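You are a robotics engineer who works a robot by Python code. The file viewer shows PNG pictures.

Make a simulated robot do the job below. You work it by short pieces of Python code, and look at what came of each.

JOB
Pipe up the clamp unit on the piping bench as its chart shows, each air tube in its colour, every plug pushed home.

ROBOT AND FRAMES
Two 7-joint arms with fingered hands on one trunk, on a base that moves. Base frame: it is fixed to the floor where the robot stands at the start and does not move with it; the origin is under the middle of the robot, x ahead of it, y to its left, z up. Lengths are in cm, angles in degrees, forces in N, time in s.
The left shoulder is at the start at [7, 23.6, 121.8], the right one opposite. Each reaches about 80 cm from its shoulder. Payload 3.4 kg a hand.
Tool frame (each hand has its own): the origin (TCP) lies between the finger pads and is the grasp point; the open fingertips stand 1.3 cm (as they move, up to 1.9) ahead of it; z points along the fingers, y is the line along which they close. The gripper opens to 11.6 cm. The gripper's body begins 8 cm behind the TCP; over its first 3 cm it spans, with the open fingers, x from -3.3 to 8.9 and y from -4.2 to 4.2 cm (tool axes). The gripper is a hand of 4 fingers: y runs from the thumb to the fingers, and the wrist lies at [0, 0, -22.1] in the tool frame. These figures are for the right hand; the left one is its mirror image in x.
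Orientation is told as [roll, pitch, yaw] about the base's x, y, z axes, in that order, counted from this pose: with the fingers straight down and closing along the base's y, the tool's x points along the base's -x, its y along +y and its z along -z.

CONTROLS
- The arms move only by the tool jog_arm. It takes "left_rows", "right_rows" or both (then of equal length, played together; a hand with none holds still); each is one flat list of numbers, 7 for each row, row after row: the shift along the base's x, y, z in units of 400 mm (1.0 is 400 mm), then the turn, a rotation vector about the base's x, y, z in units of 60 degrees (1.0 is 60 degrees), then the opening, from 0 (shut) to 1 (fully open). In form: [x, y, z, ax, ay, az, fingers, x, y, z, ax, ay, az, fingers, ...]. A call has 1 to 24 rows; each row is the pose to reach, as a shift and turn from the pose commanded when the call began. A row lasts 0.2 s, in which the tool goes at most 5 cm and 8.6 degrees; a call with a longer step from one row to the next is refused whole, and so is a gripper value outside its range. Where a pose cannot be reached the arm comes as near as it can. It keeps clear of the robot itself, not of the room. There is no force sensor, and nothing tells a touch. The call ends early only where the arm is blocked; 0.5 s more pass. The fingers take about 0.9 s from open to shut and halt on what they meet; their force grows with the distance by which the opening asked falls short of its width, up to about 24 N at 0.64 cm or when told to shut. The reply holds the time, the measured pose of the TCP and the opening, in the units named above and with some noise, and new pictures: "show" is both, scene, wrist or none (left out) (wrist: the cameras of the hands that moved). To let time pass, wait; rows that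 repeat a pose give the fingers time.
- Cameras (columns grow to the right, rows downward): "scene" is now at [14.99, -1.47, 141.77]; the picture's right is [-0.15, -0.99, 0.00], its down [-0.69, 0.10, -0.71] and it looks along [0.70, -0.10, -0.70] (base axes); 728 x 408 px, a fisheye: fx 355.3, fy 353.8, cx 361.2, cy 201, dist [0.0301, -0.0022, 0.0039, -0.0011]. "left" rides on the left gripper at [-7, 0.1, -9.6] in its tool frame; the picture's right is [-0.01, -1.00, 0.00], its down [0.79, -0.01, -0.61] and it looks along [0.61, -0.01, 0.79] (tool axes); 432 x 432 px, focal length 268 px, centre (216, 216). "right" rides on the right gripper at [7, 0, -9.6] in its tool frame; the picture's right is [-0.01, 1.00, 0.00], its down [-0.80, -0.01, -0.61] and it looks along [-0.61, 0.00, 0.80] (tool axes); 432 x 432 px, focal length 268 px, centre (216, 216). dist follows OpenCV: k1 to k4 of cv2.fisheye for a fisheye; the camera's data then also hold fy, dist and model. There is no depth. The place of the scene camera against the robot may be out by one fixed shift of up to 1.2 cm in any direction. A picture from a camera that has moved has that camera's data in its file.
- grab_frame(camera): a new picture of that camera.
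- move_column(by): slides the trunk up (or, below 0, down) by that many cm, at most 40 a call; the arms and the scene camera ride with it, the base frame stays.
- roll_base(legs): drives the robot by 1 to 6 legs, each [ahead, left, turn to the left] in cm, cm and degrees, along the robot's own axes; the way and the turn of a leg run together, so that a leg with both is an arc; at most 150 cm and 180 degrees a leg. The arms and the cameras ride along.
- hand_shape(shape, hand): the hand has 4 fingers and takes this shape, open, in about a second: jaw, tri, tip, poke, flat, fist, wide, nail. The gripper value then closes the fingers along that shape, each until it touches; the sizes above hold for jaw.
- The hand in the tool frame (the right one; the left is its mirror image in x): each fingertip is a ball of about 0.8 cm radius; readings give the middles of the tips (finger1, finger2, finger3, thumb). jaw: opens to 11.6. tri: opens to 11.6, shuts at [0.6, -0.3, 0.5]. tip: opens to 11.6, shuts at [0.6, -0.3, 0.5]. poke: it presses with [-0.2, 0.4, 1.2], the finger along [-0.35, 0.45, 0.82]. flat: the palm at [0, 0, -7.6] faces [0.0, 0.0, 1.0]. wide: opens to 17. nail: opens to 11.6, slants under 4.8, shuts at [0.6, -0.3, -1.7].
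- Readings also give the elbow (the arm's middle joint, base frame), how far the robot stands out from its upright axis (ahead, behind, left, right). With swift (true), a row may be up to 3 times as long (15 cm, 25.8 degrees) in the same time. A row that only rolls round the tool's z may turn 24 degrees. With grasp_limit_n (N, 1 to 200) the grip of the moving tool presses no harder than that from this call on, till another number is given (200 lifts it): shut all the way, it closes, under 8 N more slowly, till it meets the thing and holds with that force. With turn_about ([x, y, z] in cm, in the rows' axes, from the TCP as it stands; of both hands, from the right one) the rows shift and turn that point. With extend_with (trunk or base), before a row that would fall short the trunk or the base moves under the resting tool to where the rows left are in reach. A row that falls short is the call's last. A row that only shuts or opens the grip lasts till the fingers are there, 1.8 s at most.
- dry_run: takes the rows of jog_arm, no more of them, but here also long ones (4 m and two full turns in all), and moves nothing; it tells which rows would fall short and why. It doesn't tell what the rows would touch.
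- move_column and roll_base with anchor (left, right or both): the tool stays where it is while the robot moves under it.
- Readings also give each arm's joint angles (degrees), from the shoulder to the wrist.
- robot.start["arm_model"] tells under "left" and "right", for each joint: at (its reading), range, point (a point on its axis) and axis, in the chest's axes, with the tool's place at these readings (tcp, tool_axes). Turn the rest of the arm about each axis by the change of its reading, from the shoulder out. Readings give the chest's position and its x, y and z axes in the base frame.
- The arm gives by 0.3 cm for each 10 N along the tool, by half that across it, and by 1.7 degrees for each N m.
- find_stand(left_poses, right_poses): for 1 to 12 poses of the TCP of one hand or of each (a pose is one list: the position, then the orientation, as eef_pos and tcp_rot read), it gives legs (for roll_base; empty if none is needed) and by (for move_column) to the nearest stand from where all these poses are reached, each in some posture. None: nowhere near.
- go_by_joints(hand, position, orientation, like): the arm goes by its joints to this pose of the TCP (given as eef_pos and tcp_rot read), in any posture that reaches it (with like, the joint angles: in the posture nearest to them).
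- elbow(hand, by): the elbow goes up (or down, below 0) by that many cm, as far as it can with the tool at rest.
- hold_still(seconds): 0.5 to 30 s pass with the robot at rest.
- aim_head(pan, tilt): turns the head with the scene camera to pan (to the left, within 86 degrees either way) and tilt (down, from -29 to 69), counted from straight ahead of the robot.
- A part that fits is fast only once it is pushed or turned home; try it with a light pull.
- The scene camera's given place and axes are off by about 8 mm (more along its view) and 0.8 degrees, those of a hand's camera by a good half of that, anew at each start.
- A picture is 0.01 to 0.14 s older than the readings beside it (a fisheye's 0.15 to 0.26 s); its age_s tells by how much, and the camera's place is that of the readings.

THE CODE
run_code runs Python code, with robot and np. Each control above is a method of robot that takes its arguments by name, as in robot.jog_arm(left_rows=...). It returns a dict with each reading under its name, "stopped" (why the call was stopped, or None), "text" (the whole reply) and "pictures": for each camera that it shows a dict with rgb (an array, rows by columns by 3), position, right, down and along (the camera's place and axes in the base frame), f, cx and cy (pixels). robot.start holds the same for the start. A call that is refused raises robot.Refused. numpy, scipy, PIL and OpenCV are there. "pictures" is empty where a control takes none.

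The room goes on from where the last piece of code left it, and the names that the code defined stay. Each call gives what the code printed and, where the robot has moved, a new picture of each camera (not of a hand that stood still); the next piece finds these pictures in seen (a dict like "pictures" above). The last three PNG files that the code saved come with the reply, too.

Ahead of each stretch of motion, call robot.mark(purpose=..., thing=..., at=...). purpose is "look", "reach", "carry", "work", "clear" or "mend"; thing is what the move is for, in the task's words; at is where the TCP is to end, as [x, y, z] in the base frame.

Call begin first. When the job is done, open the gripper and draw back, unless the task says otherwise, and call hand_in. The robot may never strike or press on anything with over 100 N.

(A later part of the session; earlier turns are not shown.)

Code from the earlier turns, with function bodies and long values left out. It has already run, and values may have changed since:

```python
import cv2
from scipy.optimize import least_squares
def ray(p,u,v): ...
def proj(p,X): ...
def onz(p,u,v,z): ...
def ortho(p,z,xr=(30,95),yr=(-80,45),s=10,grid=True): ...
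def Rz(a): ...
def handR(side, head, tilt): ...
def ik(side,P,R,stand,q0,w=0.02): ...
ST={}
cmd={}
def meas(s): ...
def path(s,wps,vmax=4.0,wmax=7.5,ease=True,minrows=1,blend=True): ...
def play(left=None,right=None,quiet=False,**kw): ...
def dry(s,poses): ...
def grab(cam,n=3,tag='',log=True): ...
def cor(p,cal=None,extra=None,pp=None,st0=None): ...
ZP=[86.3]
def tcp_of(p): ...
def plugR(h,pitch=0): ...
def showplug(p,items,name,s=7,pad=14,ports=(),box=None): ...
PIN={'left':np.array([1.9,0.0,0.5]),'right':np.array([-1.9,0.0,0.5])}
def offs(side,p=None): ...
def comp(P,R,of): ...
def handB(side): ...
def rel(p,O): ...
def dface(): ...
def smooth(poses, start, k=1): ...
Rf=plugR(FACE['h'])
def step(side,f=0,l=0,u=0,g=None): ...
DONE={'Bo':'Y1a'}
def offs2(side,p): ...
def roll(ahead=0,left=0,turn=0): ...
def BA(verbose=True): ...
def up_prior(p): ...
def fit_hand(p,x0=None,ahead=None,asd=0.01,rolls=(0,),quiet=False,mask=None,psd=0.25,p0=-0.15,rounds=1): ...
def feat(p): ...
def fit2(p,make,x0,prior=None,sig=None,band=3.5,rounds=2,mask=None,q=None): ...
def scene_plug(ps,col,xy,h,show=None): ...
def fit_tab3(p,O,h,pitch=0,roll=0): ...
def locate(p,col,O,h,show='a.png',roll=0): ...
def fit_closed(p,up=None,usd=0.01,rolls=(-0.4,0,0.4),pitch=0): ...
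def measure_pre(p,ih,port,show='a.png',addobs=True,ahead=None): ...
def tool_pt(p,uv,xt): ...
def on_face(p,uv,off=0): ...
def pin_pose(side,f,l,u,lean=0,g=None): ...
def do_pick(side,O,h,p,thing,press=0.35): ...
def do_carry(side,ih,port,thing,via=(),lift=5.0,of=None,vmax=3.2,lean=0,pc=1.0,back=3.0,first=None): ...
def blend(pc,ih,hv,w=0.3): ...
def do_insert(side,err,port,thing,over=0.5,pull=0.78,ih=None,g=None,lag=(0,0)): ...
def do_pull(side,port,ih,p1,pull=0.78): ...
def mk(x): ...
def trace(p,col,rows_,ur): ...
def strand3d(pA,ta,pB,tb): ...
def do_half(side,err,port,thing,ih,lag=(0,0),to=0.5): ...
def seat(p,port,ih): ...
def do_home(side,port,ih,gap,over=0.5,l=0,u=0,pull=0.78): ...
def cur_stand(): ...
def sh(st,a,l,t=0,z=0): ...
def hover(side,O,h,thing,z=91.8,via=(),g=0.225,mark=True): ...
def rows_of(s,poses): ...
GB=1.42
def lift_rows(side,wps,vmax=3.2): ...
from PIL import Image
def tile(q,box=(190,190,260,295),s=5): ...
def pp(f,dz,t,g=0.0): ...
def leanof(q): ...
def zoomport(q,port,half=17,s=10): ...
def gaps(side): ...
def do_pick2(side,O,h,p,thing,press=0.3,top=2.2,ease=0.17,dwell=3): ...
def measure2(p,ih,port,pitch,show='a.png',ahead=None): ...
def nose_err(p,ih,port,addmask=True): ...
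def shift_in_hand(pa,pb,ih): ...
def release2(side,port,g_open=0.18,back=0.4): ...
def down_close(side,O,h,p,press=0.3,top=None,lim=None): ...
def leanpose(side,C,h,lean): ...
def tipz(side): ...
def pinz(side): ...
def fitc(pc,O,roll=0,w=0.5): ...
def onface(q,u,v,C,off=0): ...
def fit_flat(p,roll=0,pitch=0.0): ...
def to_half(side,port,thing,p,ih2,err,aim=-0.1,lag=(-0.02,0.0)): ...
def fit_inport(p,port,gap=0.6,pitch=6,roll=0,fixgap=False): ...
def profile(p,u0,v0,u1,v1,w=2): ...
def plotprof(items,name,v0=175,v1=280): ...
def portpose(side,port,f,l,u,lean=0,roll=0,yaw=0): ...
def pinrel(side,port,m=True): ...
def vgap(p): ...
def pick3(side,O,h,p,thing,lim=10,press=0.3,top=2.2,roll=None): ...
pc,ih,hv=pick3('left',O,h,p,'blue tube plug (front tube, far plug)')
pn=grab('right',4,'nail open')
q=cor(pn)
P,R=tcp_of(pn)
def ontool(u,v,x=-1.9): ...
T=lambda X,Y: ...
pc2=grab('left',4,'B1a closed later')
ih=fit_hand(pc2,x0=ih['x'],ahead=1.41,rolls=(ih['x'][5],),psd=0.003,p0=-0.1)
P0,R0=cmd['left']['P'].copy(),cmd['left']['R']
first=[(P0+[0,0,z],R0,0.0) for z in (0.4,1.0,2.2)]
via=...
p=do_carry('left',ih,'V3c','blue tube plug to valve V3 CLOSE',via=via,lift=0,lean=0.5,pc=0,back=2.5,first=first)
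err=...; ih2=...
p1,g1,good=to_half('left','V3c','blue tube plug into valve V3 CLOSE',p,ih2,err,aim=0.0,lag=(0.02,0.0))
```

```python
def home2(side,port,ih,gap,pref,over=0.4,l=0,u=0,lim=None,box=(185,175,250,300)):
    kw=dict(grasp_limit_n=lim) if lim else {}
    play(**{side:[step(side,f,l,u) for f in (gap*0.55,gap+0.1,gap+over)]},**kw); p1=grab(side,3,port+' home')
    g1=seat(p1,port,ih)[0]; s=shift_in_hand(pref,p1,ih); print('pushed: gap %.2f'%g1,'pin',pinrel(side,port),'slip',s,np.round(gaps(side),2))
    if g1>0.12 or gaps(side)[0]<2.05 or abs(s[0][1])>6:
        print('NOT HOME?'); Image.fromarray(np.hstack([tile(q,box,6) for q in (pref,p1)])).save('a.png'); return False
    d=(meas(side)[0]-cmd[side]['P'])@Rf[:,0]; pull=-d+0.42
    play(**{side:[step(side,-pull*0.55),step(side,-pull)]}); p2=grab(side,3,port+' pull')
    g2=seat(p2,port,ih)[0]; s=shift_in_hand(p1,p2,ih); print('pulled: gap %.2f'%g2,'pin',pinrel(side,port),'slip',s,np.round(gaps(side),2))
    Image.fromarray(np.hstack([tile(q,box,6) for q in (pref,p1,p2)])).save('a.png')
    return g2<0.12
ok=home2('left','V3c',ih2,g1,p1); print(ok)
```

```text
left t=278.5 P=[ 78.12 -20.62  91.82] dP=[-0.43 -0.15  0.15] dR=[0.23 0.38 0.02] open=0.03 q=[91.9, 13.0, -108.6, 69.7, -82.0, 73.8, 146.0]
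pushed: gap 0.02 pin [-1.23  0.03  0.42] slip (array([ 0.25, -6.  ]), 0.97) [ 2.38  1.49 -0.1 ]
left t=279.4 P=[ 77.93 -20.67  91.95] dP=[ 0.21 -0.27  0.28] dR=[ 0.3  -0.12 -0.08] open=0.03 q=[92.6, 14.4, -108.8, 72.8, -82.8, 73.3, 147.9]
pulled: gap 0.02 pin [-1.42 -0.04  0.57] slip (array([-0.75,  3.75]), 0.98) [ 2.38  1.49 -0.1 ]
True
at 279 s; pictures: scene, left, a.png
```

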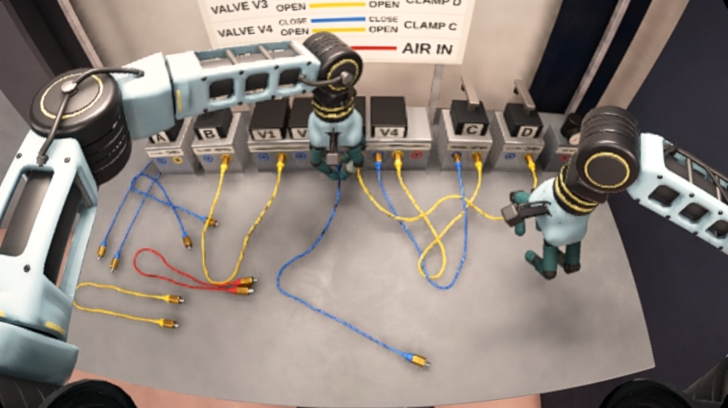

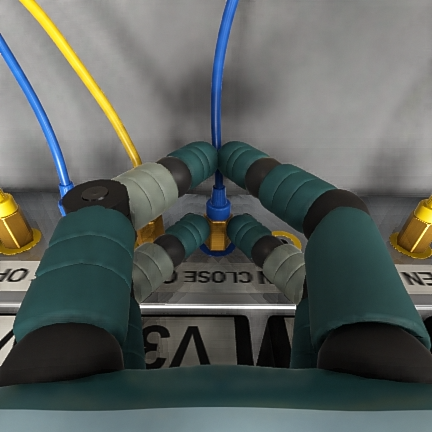

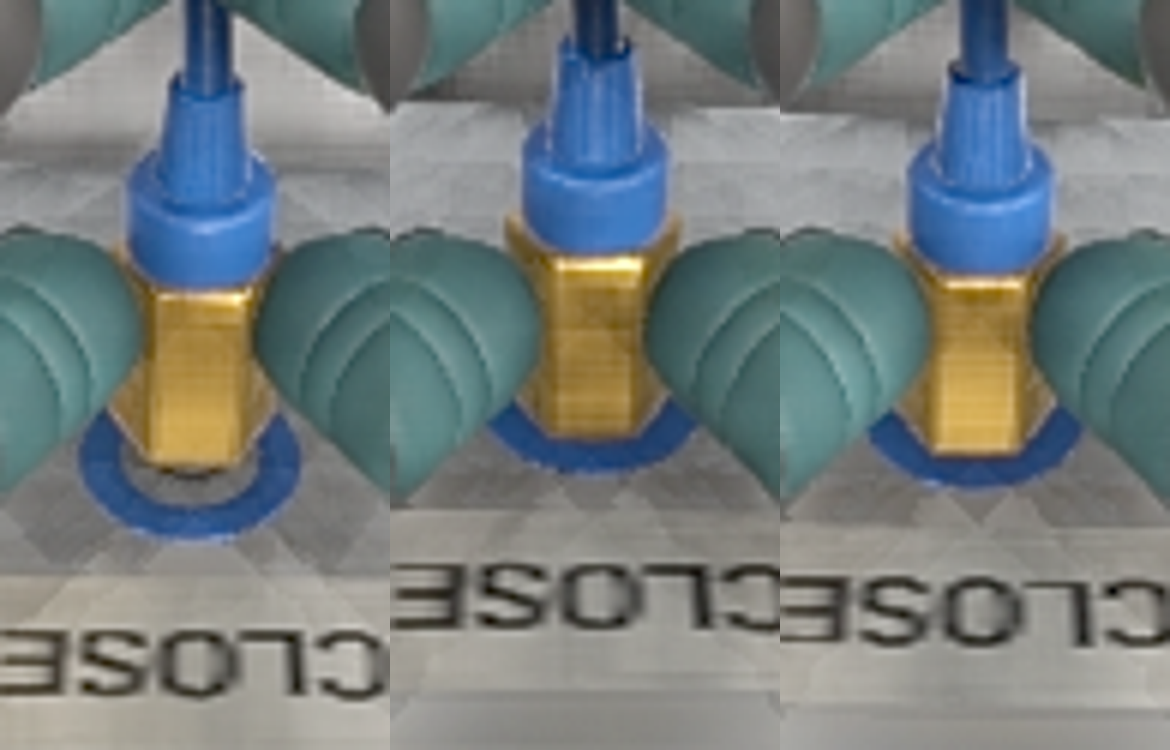

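```python
DONE['V3c']=True
PIN['right']=np.array([-1.9,0,-1.72])
def pinpick(side,O,h,zpin):
    R=handR(side,h,0); G=O-plugR(h)[:,0]*GB; G=np.array([G[0],G[1],zpin]); return G-R@PIN[side],R
pr_=release2('left','V3c',g_open=0.17,back=0.3)
ps=grab('scene',4,'V3c done'); Ob,hb=scene_plug(ps,'b',[44.3,-31.2],-112,show='b.png')
Pr,Rr=pinpick('right',Ob,hb,91.3)
ll=smooth(path('left',[(np.array([70,-14,97.]),handR('left',-25,0),0.2),(np.array([60,1.5,96.]),handR('left',-90,0),0.2)],vmax=4,wmax=8),cmd['left']['P'])
rr=smooth(path('right',[(np.array([49,-34,92.]),handR('right',-103,0),0.21),(Pr,Rr,0.21)],vmax=3.4,wmax=8),cmd['right']['P'])
rr=[(cmd['right']['P'],cmd['right']['R'],0.21)]*max(0,len(ll)-len(rr))+rr
print(len(ll),len(rr),dry('right',rr),dry('left',ll))
robot.mark(purpose="reach", thing="blue tube plug (front tube, near plug)", at=[float(x) for x in Pr])
play(left=ll,right=rr)
p=grab('right',4,'B1b near'); O,h=locate(p,'b',Ob,hb)
```

```text
scene plug [ 43.77 -31.15  86.62] -122.1 0.12
12 12 every row is in reach
right fingertips at the last pose, as now bent (base frame): [[48.4, -27.9, 91.4], [46.3, -31.0, 91.4], [42.9, -28.9, 91.3], [44.9, -25.7, 91.3]] every row is in reach
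left fingertips at the last pose, as now bent (base frame): [[58.2, 3.2, 95.6], [58.2, -0.6, 95.6], [61.7, -0.6, 95.6], [61.8, 3.2, 95.6]]
left t=284.5 P=[59.92  1.2  95.93] dP=[-0.08 -0.3  -0.07] dR=[-0.1  0.2  0.1] open=2.15 q=[108.0, 76.3, -117.1, 137.7, -94.2, 80.4, 66.1]
right t=284.5 P=[ 45.51 -28.22  89.73] dP=[-0.03  0.12  0.15] dR=[-0.2   0.24  0.39] open=2.45 q=[56.7, 31.1, -91.2, 140.5, 57.5, -100.0, 133.5]
plug [ 43.76 -31.19  86.66] heading -122.3 pitch 1.2 roll 5 err 0.353 rel [ 1.35  0.13 -4.81] [np.float64(1.2), np.float64(1.3)]
at 285 s; pictures: scene, right, left, b.png, a.png
```

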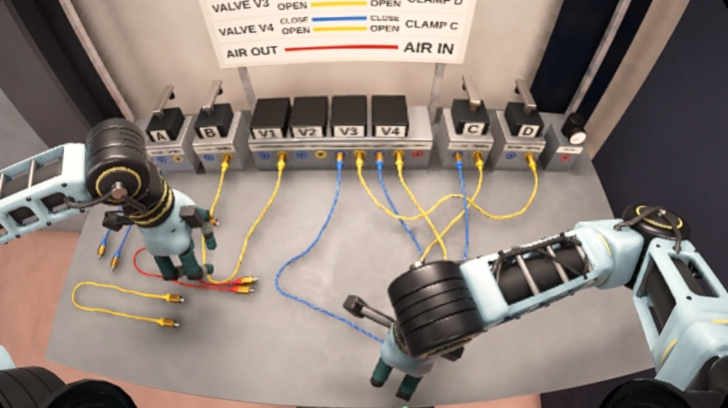

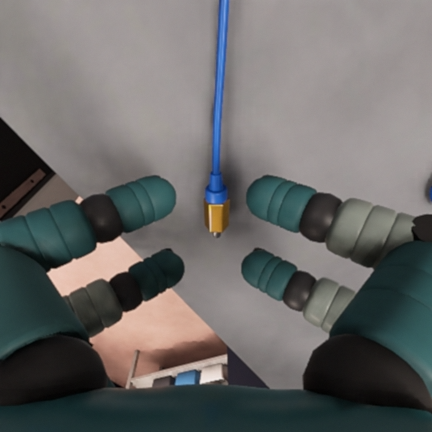

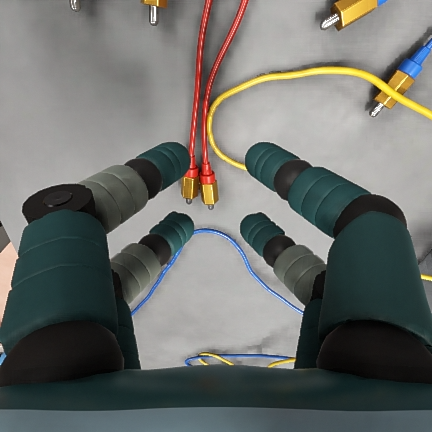

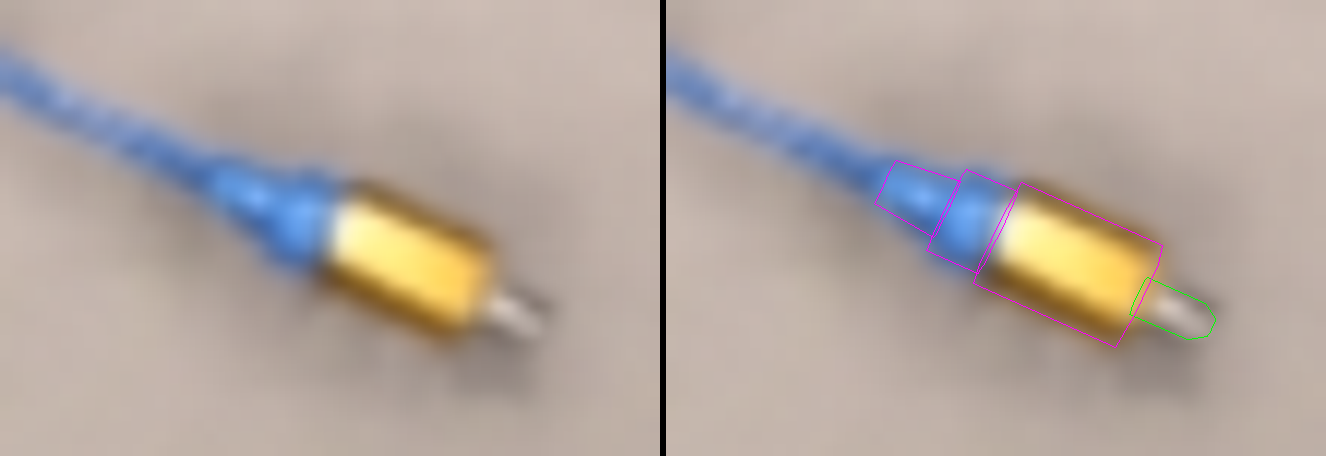

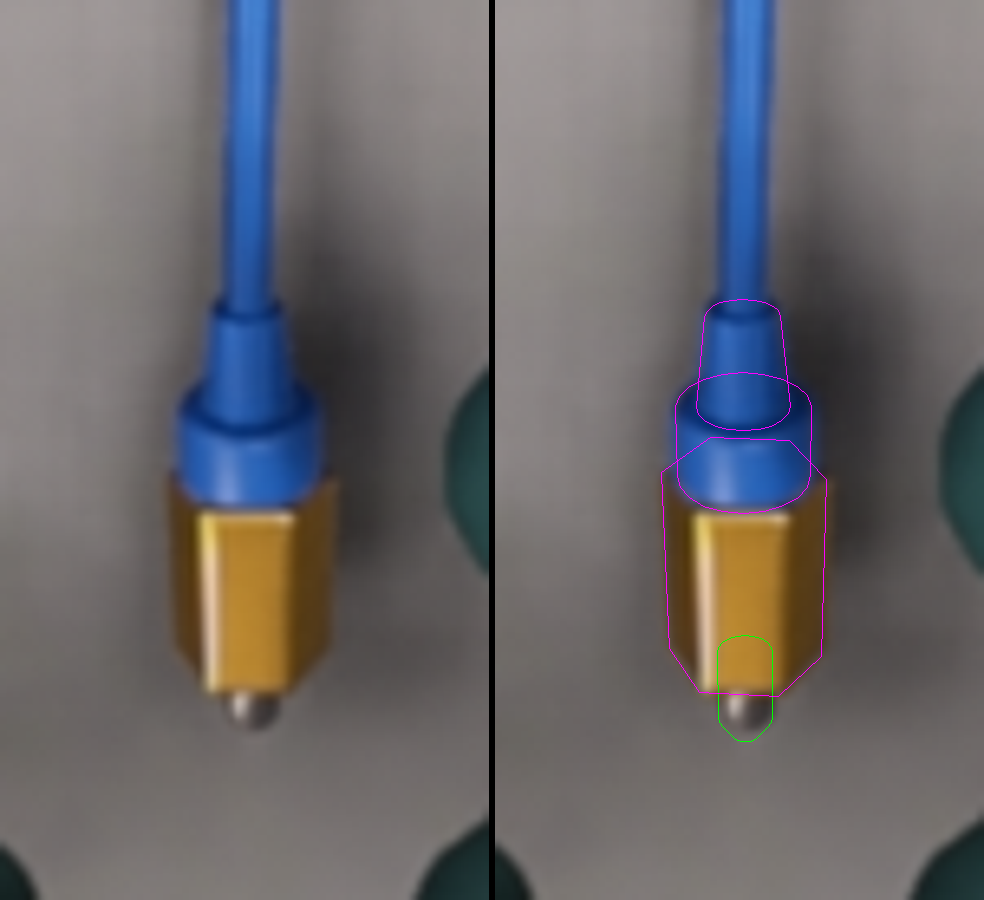

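```python
side='right'
of=offs(side,p); of=(np.array([of[0][0],of[0][1],0.5*of[0][2]]),of[1]); P,R=comp(*pinpick(side,O,h,86.72),of)
robot.mark(purpose="reach", thing="blue tube plug (front tube, near plug)", at=[float(x) for x in pinpick(side,O,h,86.95)[0]])
g=0.21
rows=path(side,[(P+[0,0,2.2],R,g)],vmax=2.0,ease=False)+[(P+[0,0,1.0],R,g),(P+[0,0,0.3],R,g),(P,R,g)]
play(right=rows); print('pin z %.2f'%pinz(side),ST['right_fingertips'])
pa=grab(side,2,'B1b down')
play(right=[(P,R,0.0)],grasp_limit_n=5); print('pin z %.2f'%pinz(side),ST['right_fingertips'],np.round(gaps(side),2))
pc=grab(side,4,'B1b closed')
b=(180,190,250,315); Image.fromarray(np.hstack([tile(q,b,6) for q in (pa,pc)])).save('a.png')
fa=fit_flat(pa,5); print(rel(pa,O))
```

```text
right t=285.9 P=[ 45.77 -28.31  85.12] dP=[0.08 0.07 0.19] dR=[-0.15 -0.11  0.24] open=2.46 q=[54.3, 32.6, -97.5, 136.0, 49.7, -93.4, 131.2]
pin z 86.83 [[1.86, 2.09, -1.78], [-2.03, 2.07, -1.75], [-1.9, -1.91, -1.78], [1.89, -2.01, -1.7]]
right t=286.8 P=[ 45.81 -28.29  85.13] dP=[0.12 0.09 0.2 ] dR=[-0.24 -0.05  0.24] open=0.5 q=[54.3, 32.5, -97.4, 135.9, 49.7, -93.5, 131.2]
pin z 86.84 [[1.85, 1.16, -1.67], [-1.84, 1.4, -1.67], [-1.86, -1.36, -1.78], [1.95, -0.77, -1.71]] [2.76 1.93 0.02]
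flat: ahead 1.49 left -0.06 up -0.34 yaw 0.3 pitch 0.2 roll 5 err 0.432
[ 1.43 -0.06 -0.29]
at 287 s; pictures: scene, right, a.png
```

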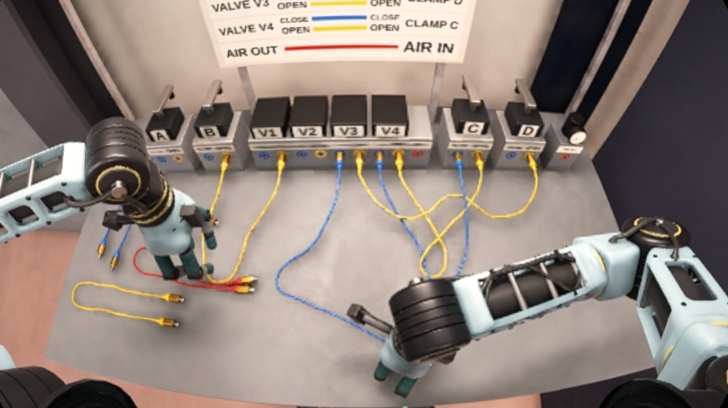

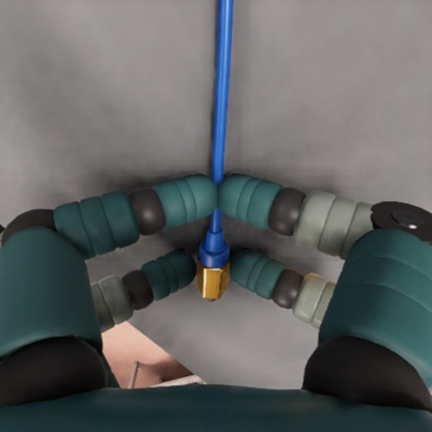

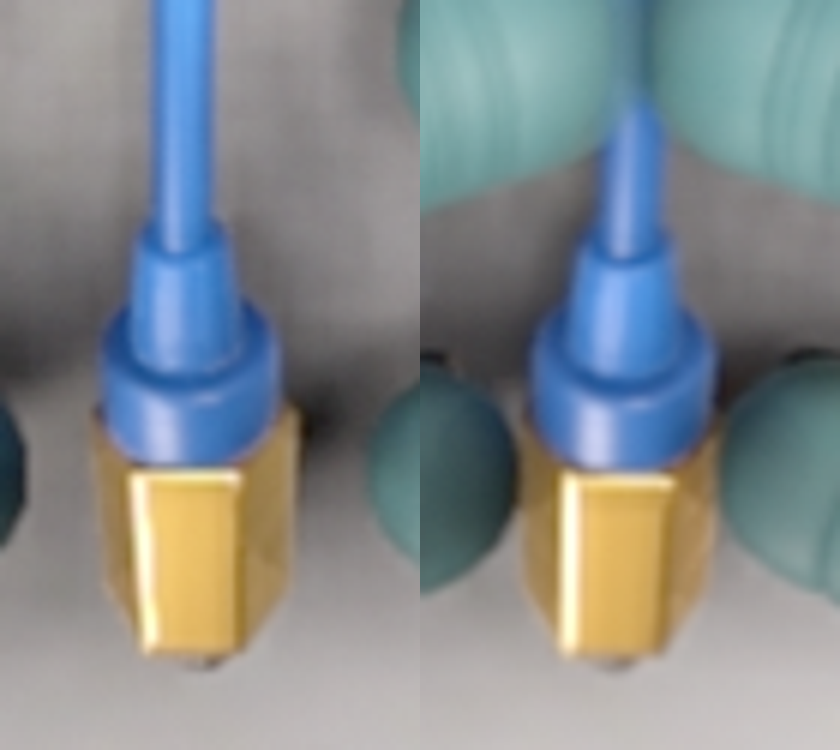

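```python
play(right=[step(side,0,0,-0.15)]*2,grasp_limit_n=12); print('pin z %.2f'%pinz(side),ST['right_fingertips'],np.round(gaps(side),2))
pc2=grab(side,4,'B1b closed 12'); print(shift_in_hand(pa,pc2,fa))
Image.fromarray(np.hstack([tile(q,b,6) for q in (pa,pc,pc2)])).save('a.png')
```

```text
right t=288.1 P=[ 45.74 -28.28  85.01] dP=[0.05 0.1  0.23] dR=[-0.15 -0.11  0.24] open=0.14 q=[54.2, 32.6, -97.6, 135.8, 49.4, -93.3, 131.1]
pin z 86.72 [[1.9, 0.82, -1.84], [-1.88, 1.31, -1.88], [-1.91, -1.17, -1.92], [1.91, -0.37, -1.78]] [2.48 1.19 0.07]
(array([3.25, 3.  ]), 0.93)
at 288 s; pictures: scene, a.png
```

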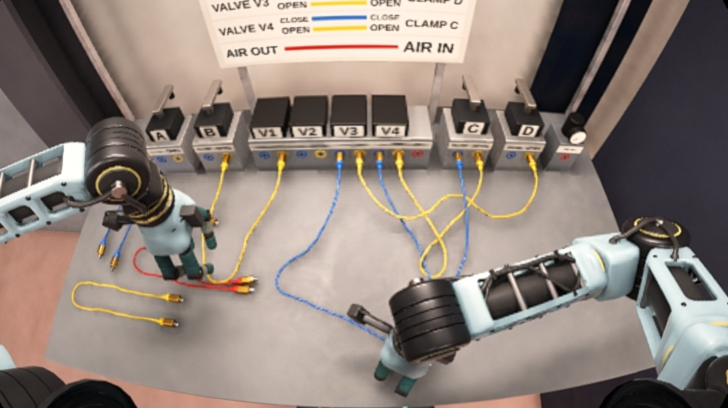

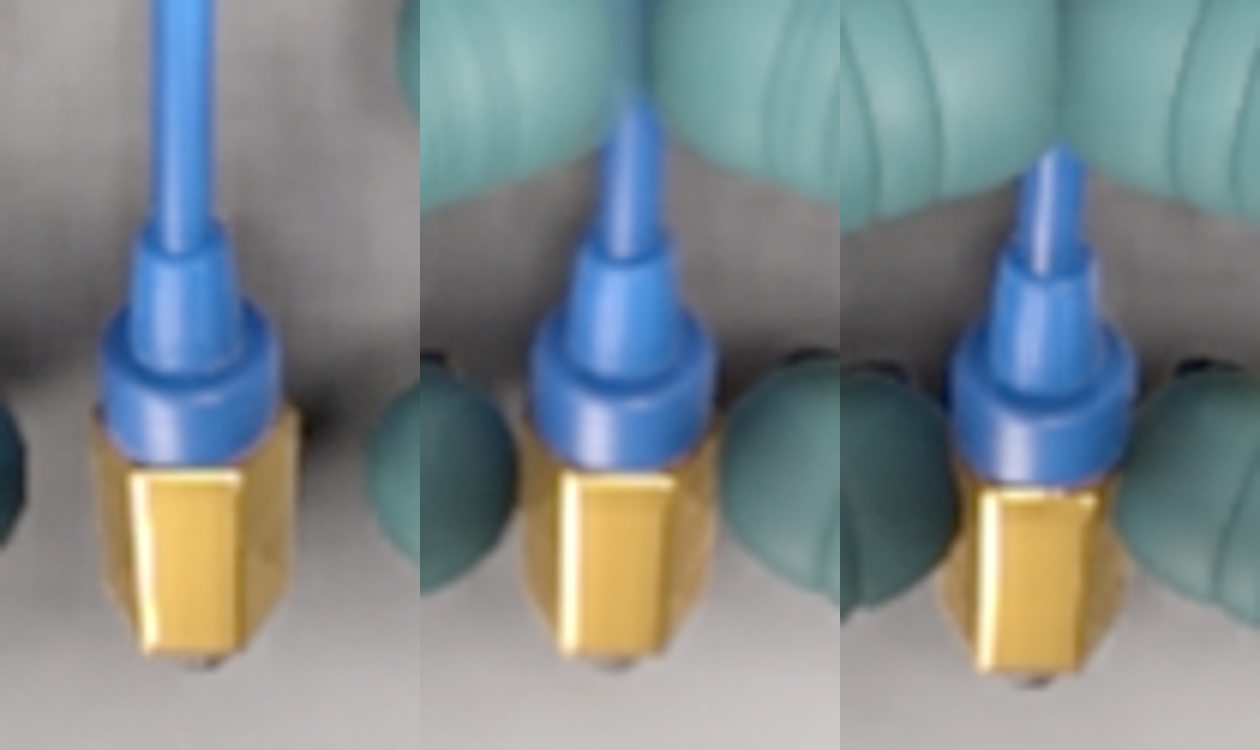

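```python
ih=fit_flat(pc2,5); print(rel(pc2,O))
ah=0.5*(ih['x'][0]+1.45); ih=fit_hand(pc2,x0=ih['x'],ahead=ah,rolls=(ih['x'][5],),psd=0.003,p0=0.0)
P0,R0=cmd['right']['P'].copy(),cmd['right']['R']
first=[(P0+[0,0,z],R0,0.0) for z in (0.5,1.3,2.6)]
via=[(np.array([48,-30.5,95.]),handR('right',-113,0),0.0),(np.array([53,-38,103.]),handR('right',-85,0),0.0),(np.array([61,-47,104.]),handR('right',-47,0),0.0),(np.array([67.5,-52.5,97.]),handR('right',-17,0),0.0)]
pc=pc2
p=do_carry('right',ih,'Dc','blue tube plug to clamp D CLOSE',via=via,lift=0,lean=0,pc=0,back=2.5,first=first,vmax=3.6)
if p is not None:
    b=(180,205,250,340); Image.fromarray(np.hstack([tile(q,b,6) for q in (pc,p)])).save('b.png')
    ih2,err=measure2(p,ih,'Dc',0.0)
```

```text
flat: ahead 1.45 left -0.03 up -0.11 yaw -3.1 pitch 0.1 roll 3 err 0.478
[ 1.48 -0.14 -0.07]
in hand: ahead 1.45 left -0.03 up -0.11 yaw -3.1 pitch 0.0 roll 3  err 0.479 nose [ 2.45 -0.16 -0.11]
right t=294.1 P=[ 72.87 -53.45  89.21] dP=[ 0.1  -0.08 -0.08] dR=[ 0.01  0.2  -0.12] open=0.09 q=[65.4, 52.2, -74.5, 89.0, 75.3, -85.6, -57.9]
tips [[1.9, 0.82, -1.84], [-1.88, 1.31, -1.88], [-1.91, -1.17, -1.92], [1.91, -0.37, -1.78]]
in hand: ahead 1.45 left 0.04 up -0.11 yaw -2.4 pitch 0.0 roll -1  err 0.419 nose [ 2.45 -0.07 -0.11]
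ring off [ 0.1 -0. ] fit 0.36 nose rel port (fwd,left,up) [-1.24 -0.04 -0.11] plug yaw/pitch vs face [ 0.58 -0.06]
at 294 s; pictures: scene, right, b.png, a.png
```

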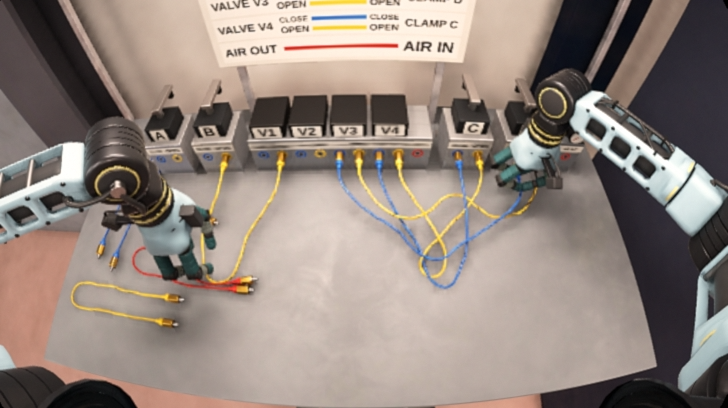

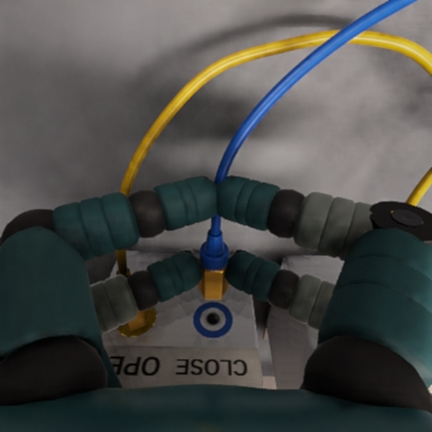

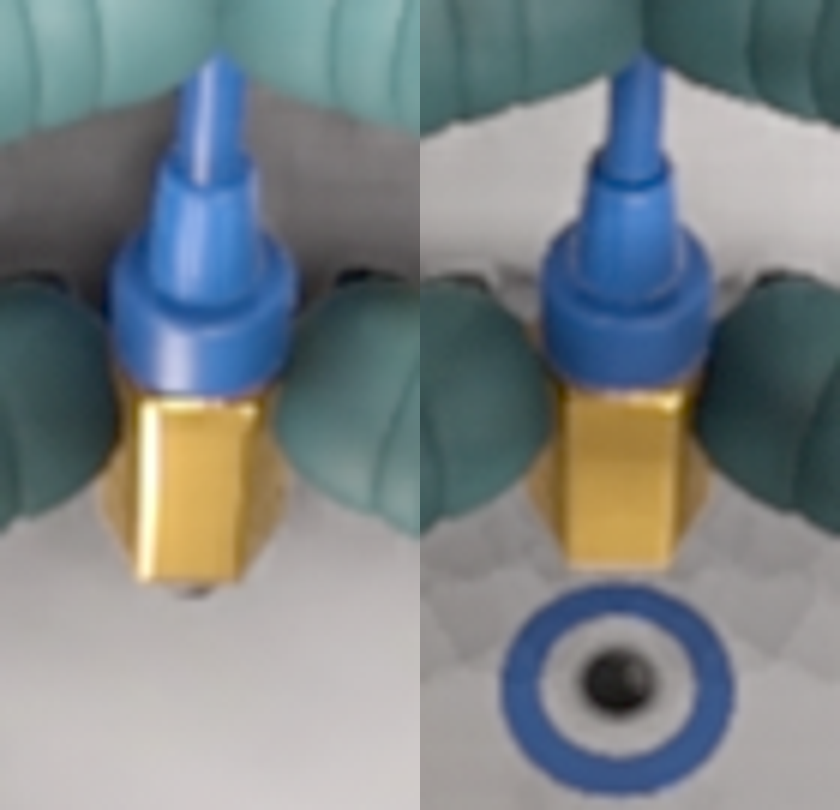

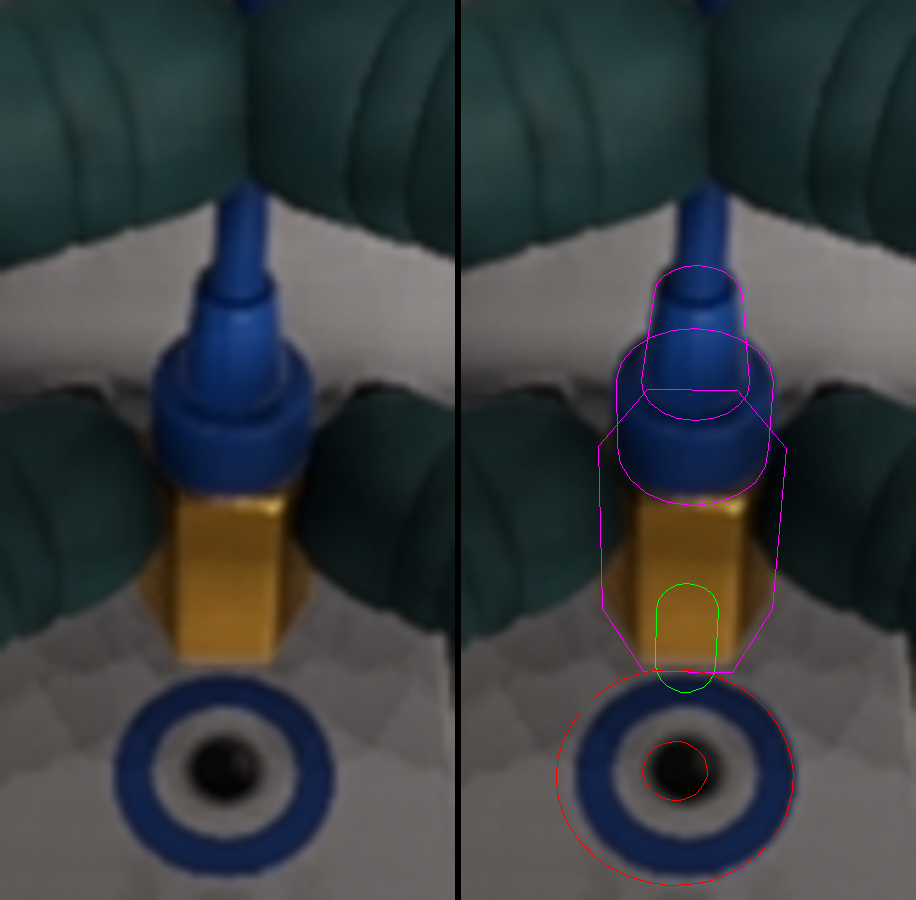

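```python
def edge_rows(p,it):
    """measured rows of the brass's front top edge and of the boot's end, and the model's"""
    q=cor(p); O,Rp,ro=it; a=np.radians(ro+60*np.arange(6)); ys=0.72*np.cos(a); zs=0.72*np.sin(a); top=np.argsort(-zs)[:2]
    # highest point of the front face's outline over the axis
    (y1,y2),(z1,z2)=ys[top],zs[top]; zt=z1+(z2-z1)*(0-y1)/(y2-y1)
    F=proj(q,O+Rp[:,2]*zt); G=proj(q,O-Rp[:,0]*1.96+Rp[:,2]*0.6); B=proj(q,O-Rp[:,0]*3.51+Rp[:,2]*0.31)
    vs,pr=profile(p,B[0]+(B[0]-F[0])*8/(F[1]-B[1]),B[1]-8,F[0]+(F[0]-B[0])*8/(F[1]-B[1]),F[1]+8,w=1.2)
    rb=pr[:,0]-pr[:,2]; g=np.gradient(rb,vs); k=np.abs(vs-F[1])<4; vf=vs[k][np.argmin(g[k])]
    L=pr.sum(1); c=np.gradient(np.gradient(cv2.GaussianBlur(L[None],(0,0),2)[0],vs),vs); k=np.abs(vs-B[1]+0.6)<3.5; vb=vs[k][np.argmax(c[k])]
    k=np.abs(vs-G[1])<3.5; vg=vs[k][np.argmax(c[k])]
    return np.array([vf,vg,vb]),np.array([F[1],G[1],B[1]])
def mk_hand(p,x):
    side=p['cam']; P,R=tcp_of(p); B=R@handB(side); C=P+R@PIN[side]; Rp=B@plugR(x[3]*10,x[4]*10); O=C+B@np.array([0,x[1],x[2]])+Rp[:,0]*x[0]
    return dict(x=np.array(x,float),O=O,R=Rp,roll=x[5]*30,Ot=R.T@(O-P),Rt=R.T@Rp,it=(O,Rp,x[5]*30))
def refit(p,ih2,ref,ihref,dv=None):
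    """up and pitch from the shift of the front edge and the boot's end since the reference picture (plug flat on the bench)"""
    m0,c0=edge_rows(ref,mk_hand(ref,ihref['x'])['it']); x=ih2['x'].copy(); x[2]=ihref['x'][2]; x[4]=ihref['x'][4]
    m1,c1=edge_rows(p,mk_hand(p,x)['it']); print('ref meas-model',(m0-c0).round(1),'now',(m1-c1).round(1))
    tgt=np.array([m1[0],m1[2]-(m0[2]-c0[2])+(m0[0]-c0[0])]) if dv is None else c1[[0,2]]+np.array(dv)
    def f(y):
        x_=x.copy(); x_[2],x_[4]=y; return edge_rows(p,mk_hand(p,x_)['it'])[1][[0,2]]-tgt
    s=least_squares(f,[x[2],x[4]+0.01],diff_step=1e-2,x_scale=0.1); x[2],x[4]=s.x
    print('refit: up %.2f pitch %.1f'%(x[2],x[4]*10)); return mk_hand(p,x)
ih3=refit(p,ih2,pc,ih); err=nose_err(p,ih3,'Dc'); print(err)
showplug(p,[ih3['it']],'a.png',ports=['Dc'],pad=24)
```

```text
ref meas-model [ 0.5 -1.5 -3. ] now [-1.5 -3.  -3.5]
refit: up -0.17 pitch -1.3
[-1.24 -0.04 -0.22]
at 294 s; pictures: a.png
```

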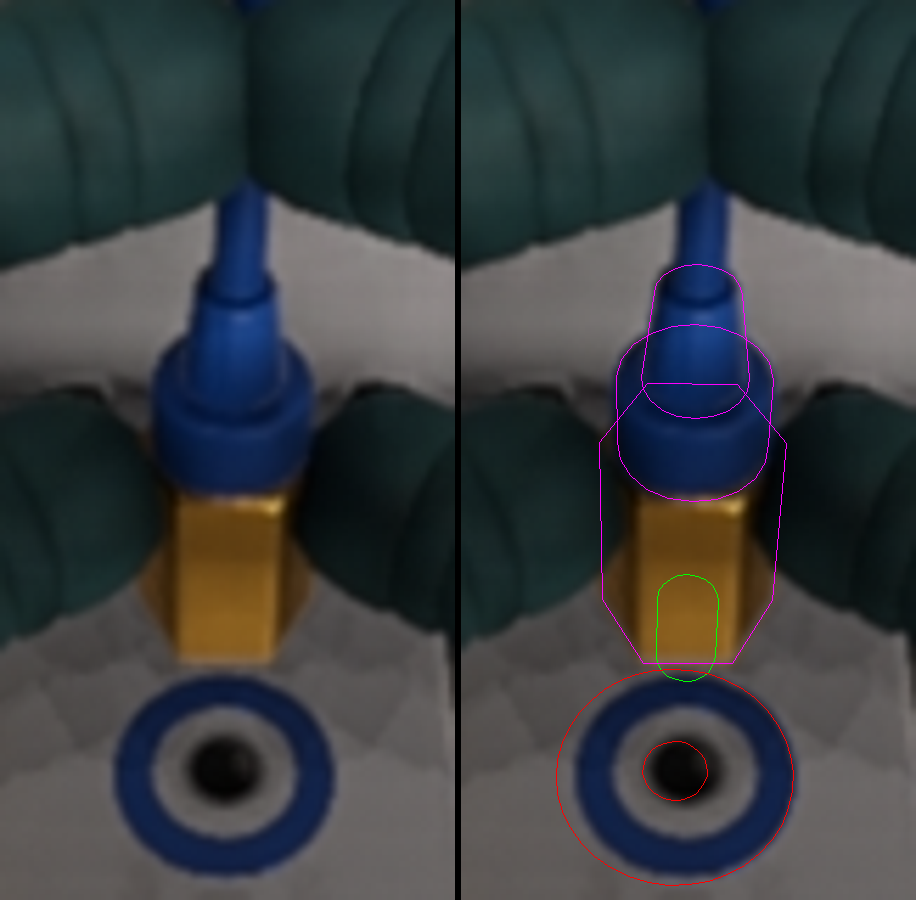

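```python
def boxof(side): return (182,222,247,337) if PIN[side][2]<0 and side=='right' else ((186,212,251,327) if PIN[side][2]<0 else (185,180,250,295))
def to_half(side,port,thing,p,ih2,err,aim=0.0,lag=(0.0,0.0)):
    robot.mark(purpose="work", thing=thing, at=[float(x) for x in step(side,-err[0]+1.0,-err[1],-err[2])[0]])
    f=-err[0]-0.3; b=boxof(side)
    play(**{side:[step(side,f*k,-err[1]+lag[0],aim-err[2]+lag[1]) for k in (0.45,0.82,1.0)]})
    pm=grab(side,4,port+' mouth'); e=nose_err(pm,ih2,port); s0=shift_in_hand(p,pm,ih2); print('mouth',e,'slip',s0)
    if abs(e[1])>0.22 or abs(e[2]-aim)>0.25 or np.abs(s0[0]).max()>1.3:
        print('OFF at the mouth'); Image.fromarray(np.hstack([tile(q,b,6) for q in (p,pm)])).save('b.png'); return pm,None,None
    d=-e[0]+0.68
    play(**{side:[step(side,d*k,-e[1]*0.9,(aim-e[2])*0.7) for k in (0.25,0.65,1.0)]})
    p1=grab(side,4,port+' half'); e1=nose_err(p1,ih2,port); s1=shift_in_hand(pm,p1,ih2); g1=seat(p1,port,ih2)[0]
    print('half: nose',e1,'slip px',s1,'gap %.2f'%g1,np.round(gaps(side),2))
    Image.fromarray(np.hstack([tile(q,b,6) for q in (p,pm,p1)])).save('b.png')
    good=g1<0.64 and abs(s1[0][1])<2.3 and s1[1]>0.85
    return p1,g1,good
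p1,g1,good=to_half('right','Dc','blue tube plug into clamp D CLOSE',p,ih3,err)
if good: ok=home2('right','Dc',ih3,g1,p1,box=boxof('right')); print(ok)
```

```text
right t=295.2 P=[ 73.7  -53.5   89.45] dP=[-0.01 -0.09 -0.07] dR=[ 0.    0.1  -0.12] open=0.09 q=[66.1, 50.6, -74.3, 86.5, 75.3, -86.0, -58.9]
mouth [-0.39  0.03  0.05] slip (array([ 0.25, -0.25]), 0.98)
right t=296.4 P=[ 74.62 -53.47  89.33] dP=[-0.15  0.06 -0.15] dR=[ 0.    0.   -0.22] open=0.09 q=[66.6, 48.8, -74.2, 83.4, 75.1, -86.0, -60.2]
half: nose [0.51 0.04 0.01] slip px (array([ 0.25, -0.75]), 0.98) gap 0.38 [2.48 1.19 0.07]
right t=297.4 P=[ 75.3  -53.7   89.63] dP=[-0.25 -0.1   0.15] dR=[ 0.    0.   -0.22] open=0.08 q=[67.0, 47.3, -74.2, 80.9, 75.0, -86.1, -61.4]
pushed: gap -0.11 pin [-1.2  -0.09  0.45] slip (array([ 0. , -2.5]), 0.99) [2.48 1.19 0.07]
right t=298.3 P=[ 75.13 -53.64  89.49] dP=[ 0.24 -0.1   0.01] dR=[ 0.    0.   -0.22] open=0.08 q=[66.7, 48.2, -74.0, 82.4, 75.0, -86.1, -60.6]
pulled: gap -0.08 pin [-1.38 -0.05  0.31] slip (array([0., 2.]), 0.99) [2.48 1.19 0.07]
True
at 298 s; pictures: scene, right, b.png, a.png
```

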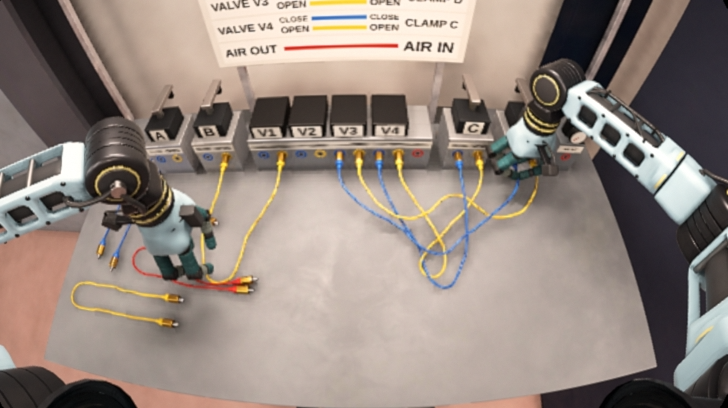

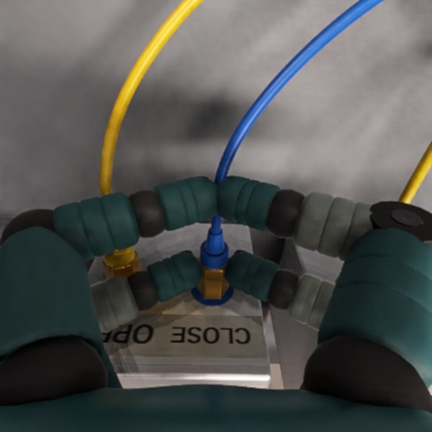

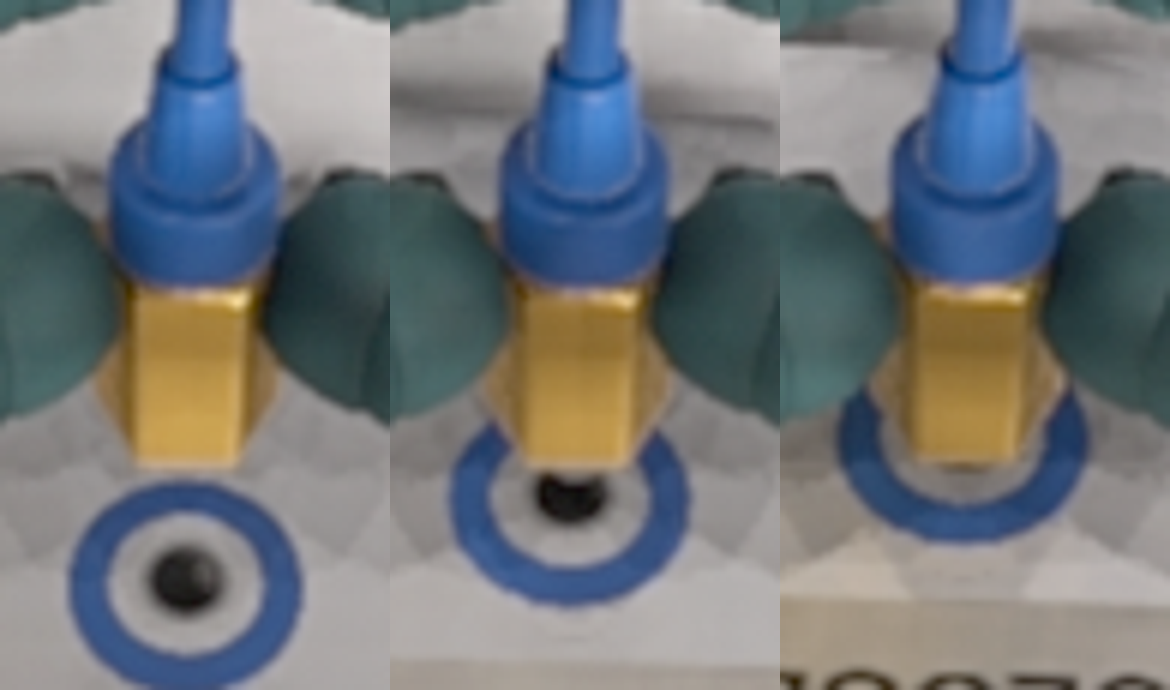

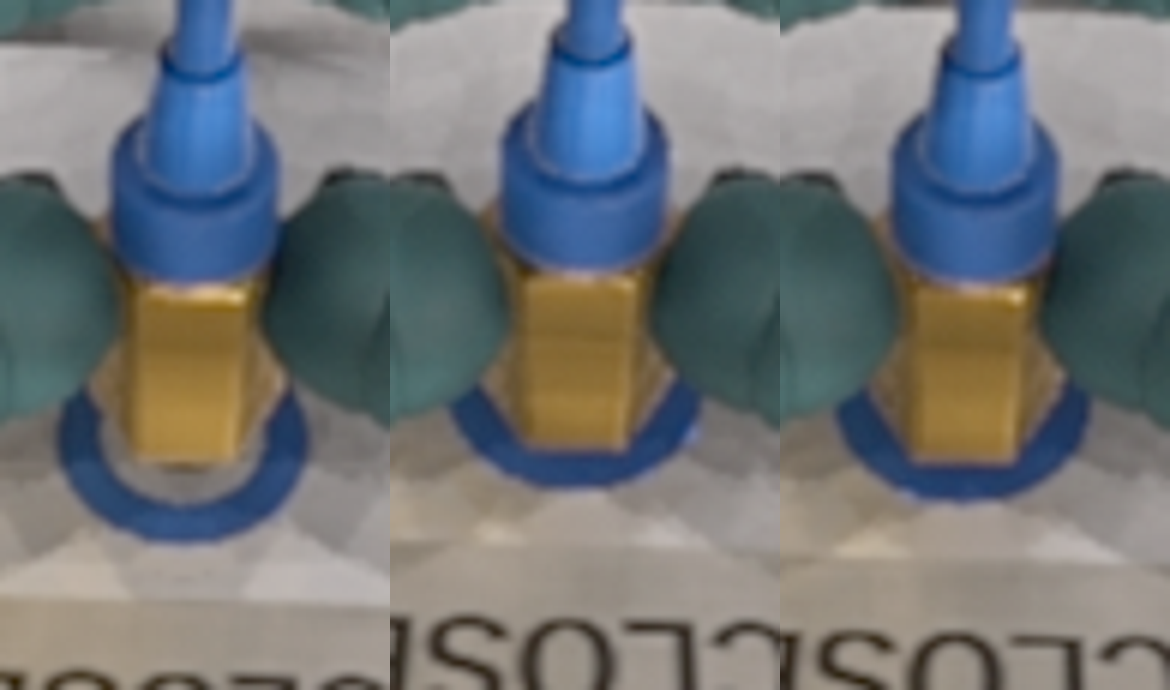

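```python
DONE['Dc']=True
pL=grab('left',4,'red from above')
q=cor(pL); print(onz(q,209,205,ZP[0]),onz(q,190,200,ZP[0]))
Ra,hRa=locate(pL,'r',onz(q,209,203,ZP[0]),-92,show='a.png'); Rb,hRb=locate(pL,'r',onz(q,190,197,ZP[0]),-92,show=None)
ortho(q,ZP[0]-0.3,(48,76),(-14,16),32).save('b.png')
st=cur_stand(); q0=np.array(ST['right_joint angles'])
for dl in (0,5,8):
    s_=sh(st,0,dl); print('stand',np.round(s_,1)); qq=q0
    for nm,(P,R) in (('IN',portpose('right','IN',-0.6,0,0.2)),('Ra16',pinpick('right',Ra+[0,-16,0],-92,86.8)),('Ra7',pinpick('right',Ra+[0,-7,0],-92,86.8)),('Rb',pinpick('right',Rb,-92,86.8)),('IN',portpose('right','IN',-0.6,0,0.2)),('OUT',portpose('right','OUT',-0.6,0,0.2))):
        qq,e,el=ik('right',P,R,s_,qq); print('  ',nm,qq.round(0),round(e,2))
```

```text
[59.21 -5.48 86.62] [57.59 -4.98 86.62]
plug [59.24 -4.95 86.63] heading -84.7 pitch 0.3 roll 4 err 0.506 rel [ 4.17 -0.57 -8.79] [np.float64(0.4), np.float64(0.3)]
plug [57.49 -4.36 86.62] heading -95.0 pitch -0.5 roll 2 err 0.572 rel [ 3.57 -2.32 -8.81] [np.float64(-0.4), np.float64(-0.5)]
stand [ 24.5 -20.7  -5.  121.7]
   IN [ 69.  21. -77.  73.  70. -89. -41.] 0.0
   Ra16 [  40.    3.  -70.   96.   40. -105.   74.] 0.0
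   Ra7 [  43.  -14.  -73.   76.   38. -101.   75.] 0.0
   Rb [ 59. -23. -90.  65.  59. -87.  86.] 2.0
   IN [ 73.  22. -83.  73.  75. -86. -40.] 0.0
   OUT [ 70.  55. -79.  68.  82. -82. -78.] 0.0
stand [ 25.  -15.7  -5.  121.7]
   IN [ 69.  29. -76.  77.  71. -89. -44.] 0.0
   Ra16 [  38.   13.  -68.  106.   42. -106.   72.] 0.0
   Ra7 [  41.   -4.  -72.   89.   39. -104.   75.] 0.0
   Rb [  42.  -19.  -75.   73.   36. -101.   77.] 0.0
   IN [ 60.  26. -63.  77.  61. -95. -47.] 0.0
   OUT [ 58.  53. -55.  60.  70. -88. -88.] 0.0
stand [ 25.2 -12.8  -5.  121.7]
   IN [ 68.  34. -76.  79.  72. -88. -47.] 0.0
   Ra16 [  37.   19.  -67.  110.   43. -105.   71.] 0.0
   Ra7 [  40.    2.  -71.   96.   40. -105.   75.] 0.0
   Rb [  41.  -12.  -75.   82.   37. -103.   78.] 0.0
   IN [ 59.  31. -62.  79.  62. -95. -50.] 0.0
   OUT [ 60.  52. -55.  53.  69. -87. -94.] 0.0
at 298 s; pictures: a.png, b.png
```

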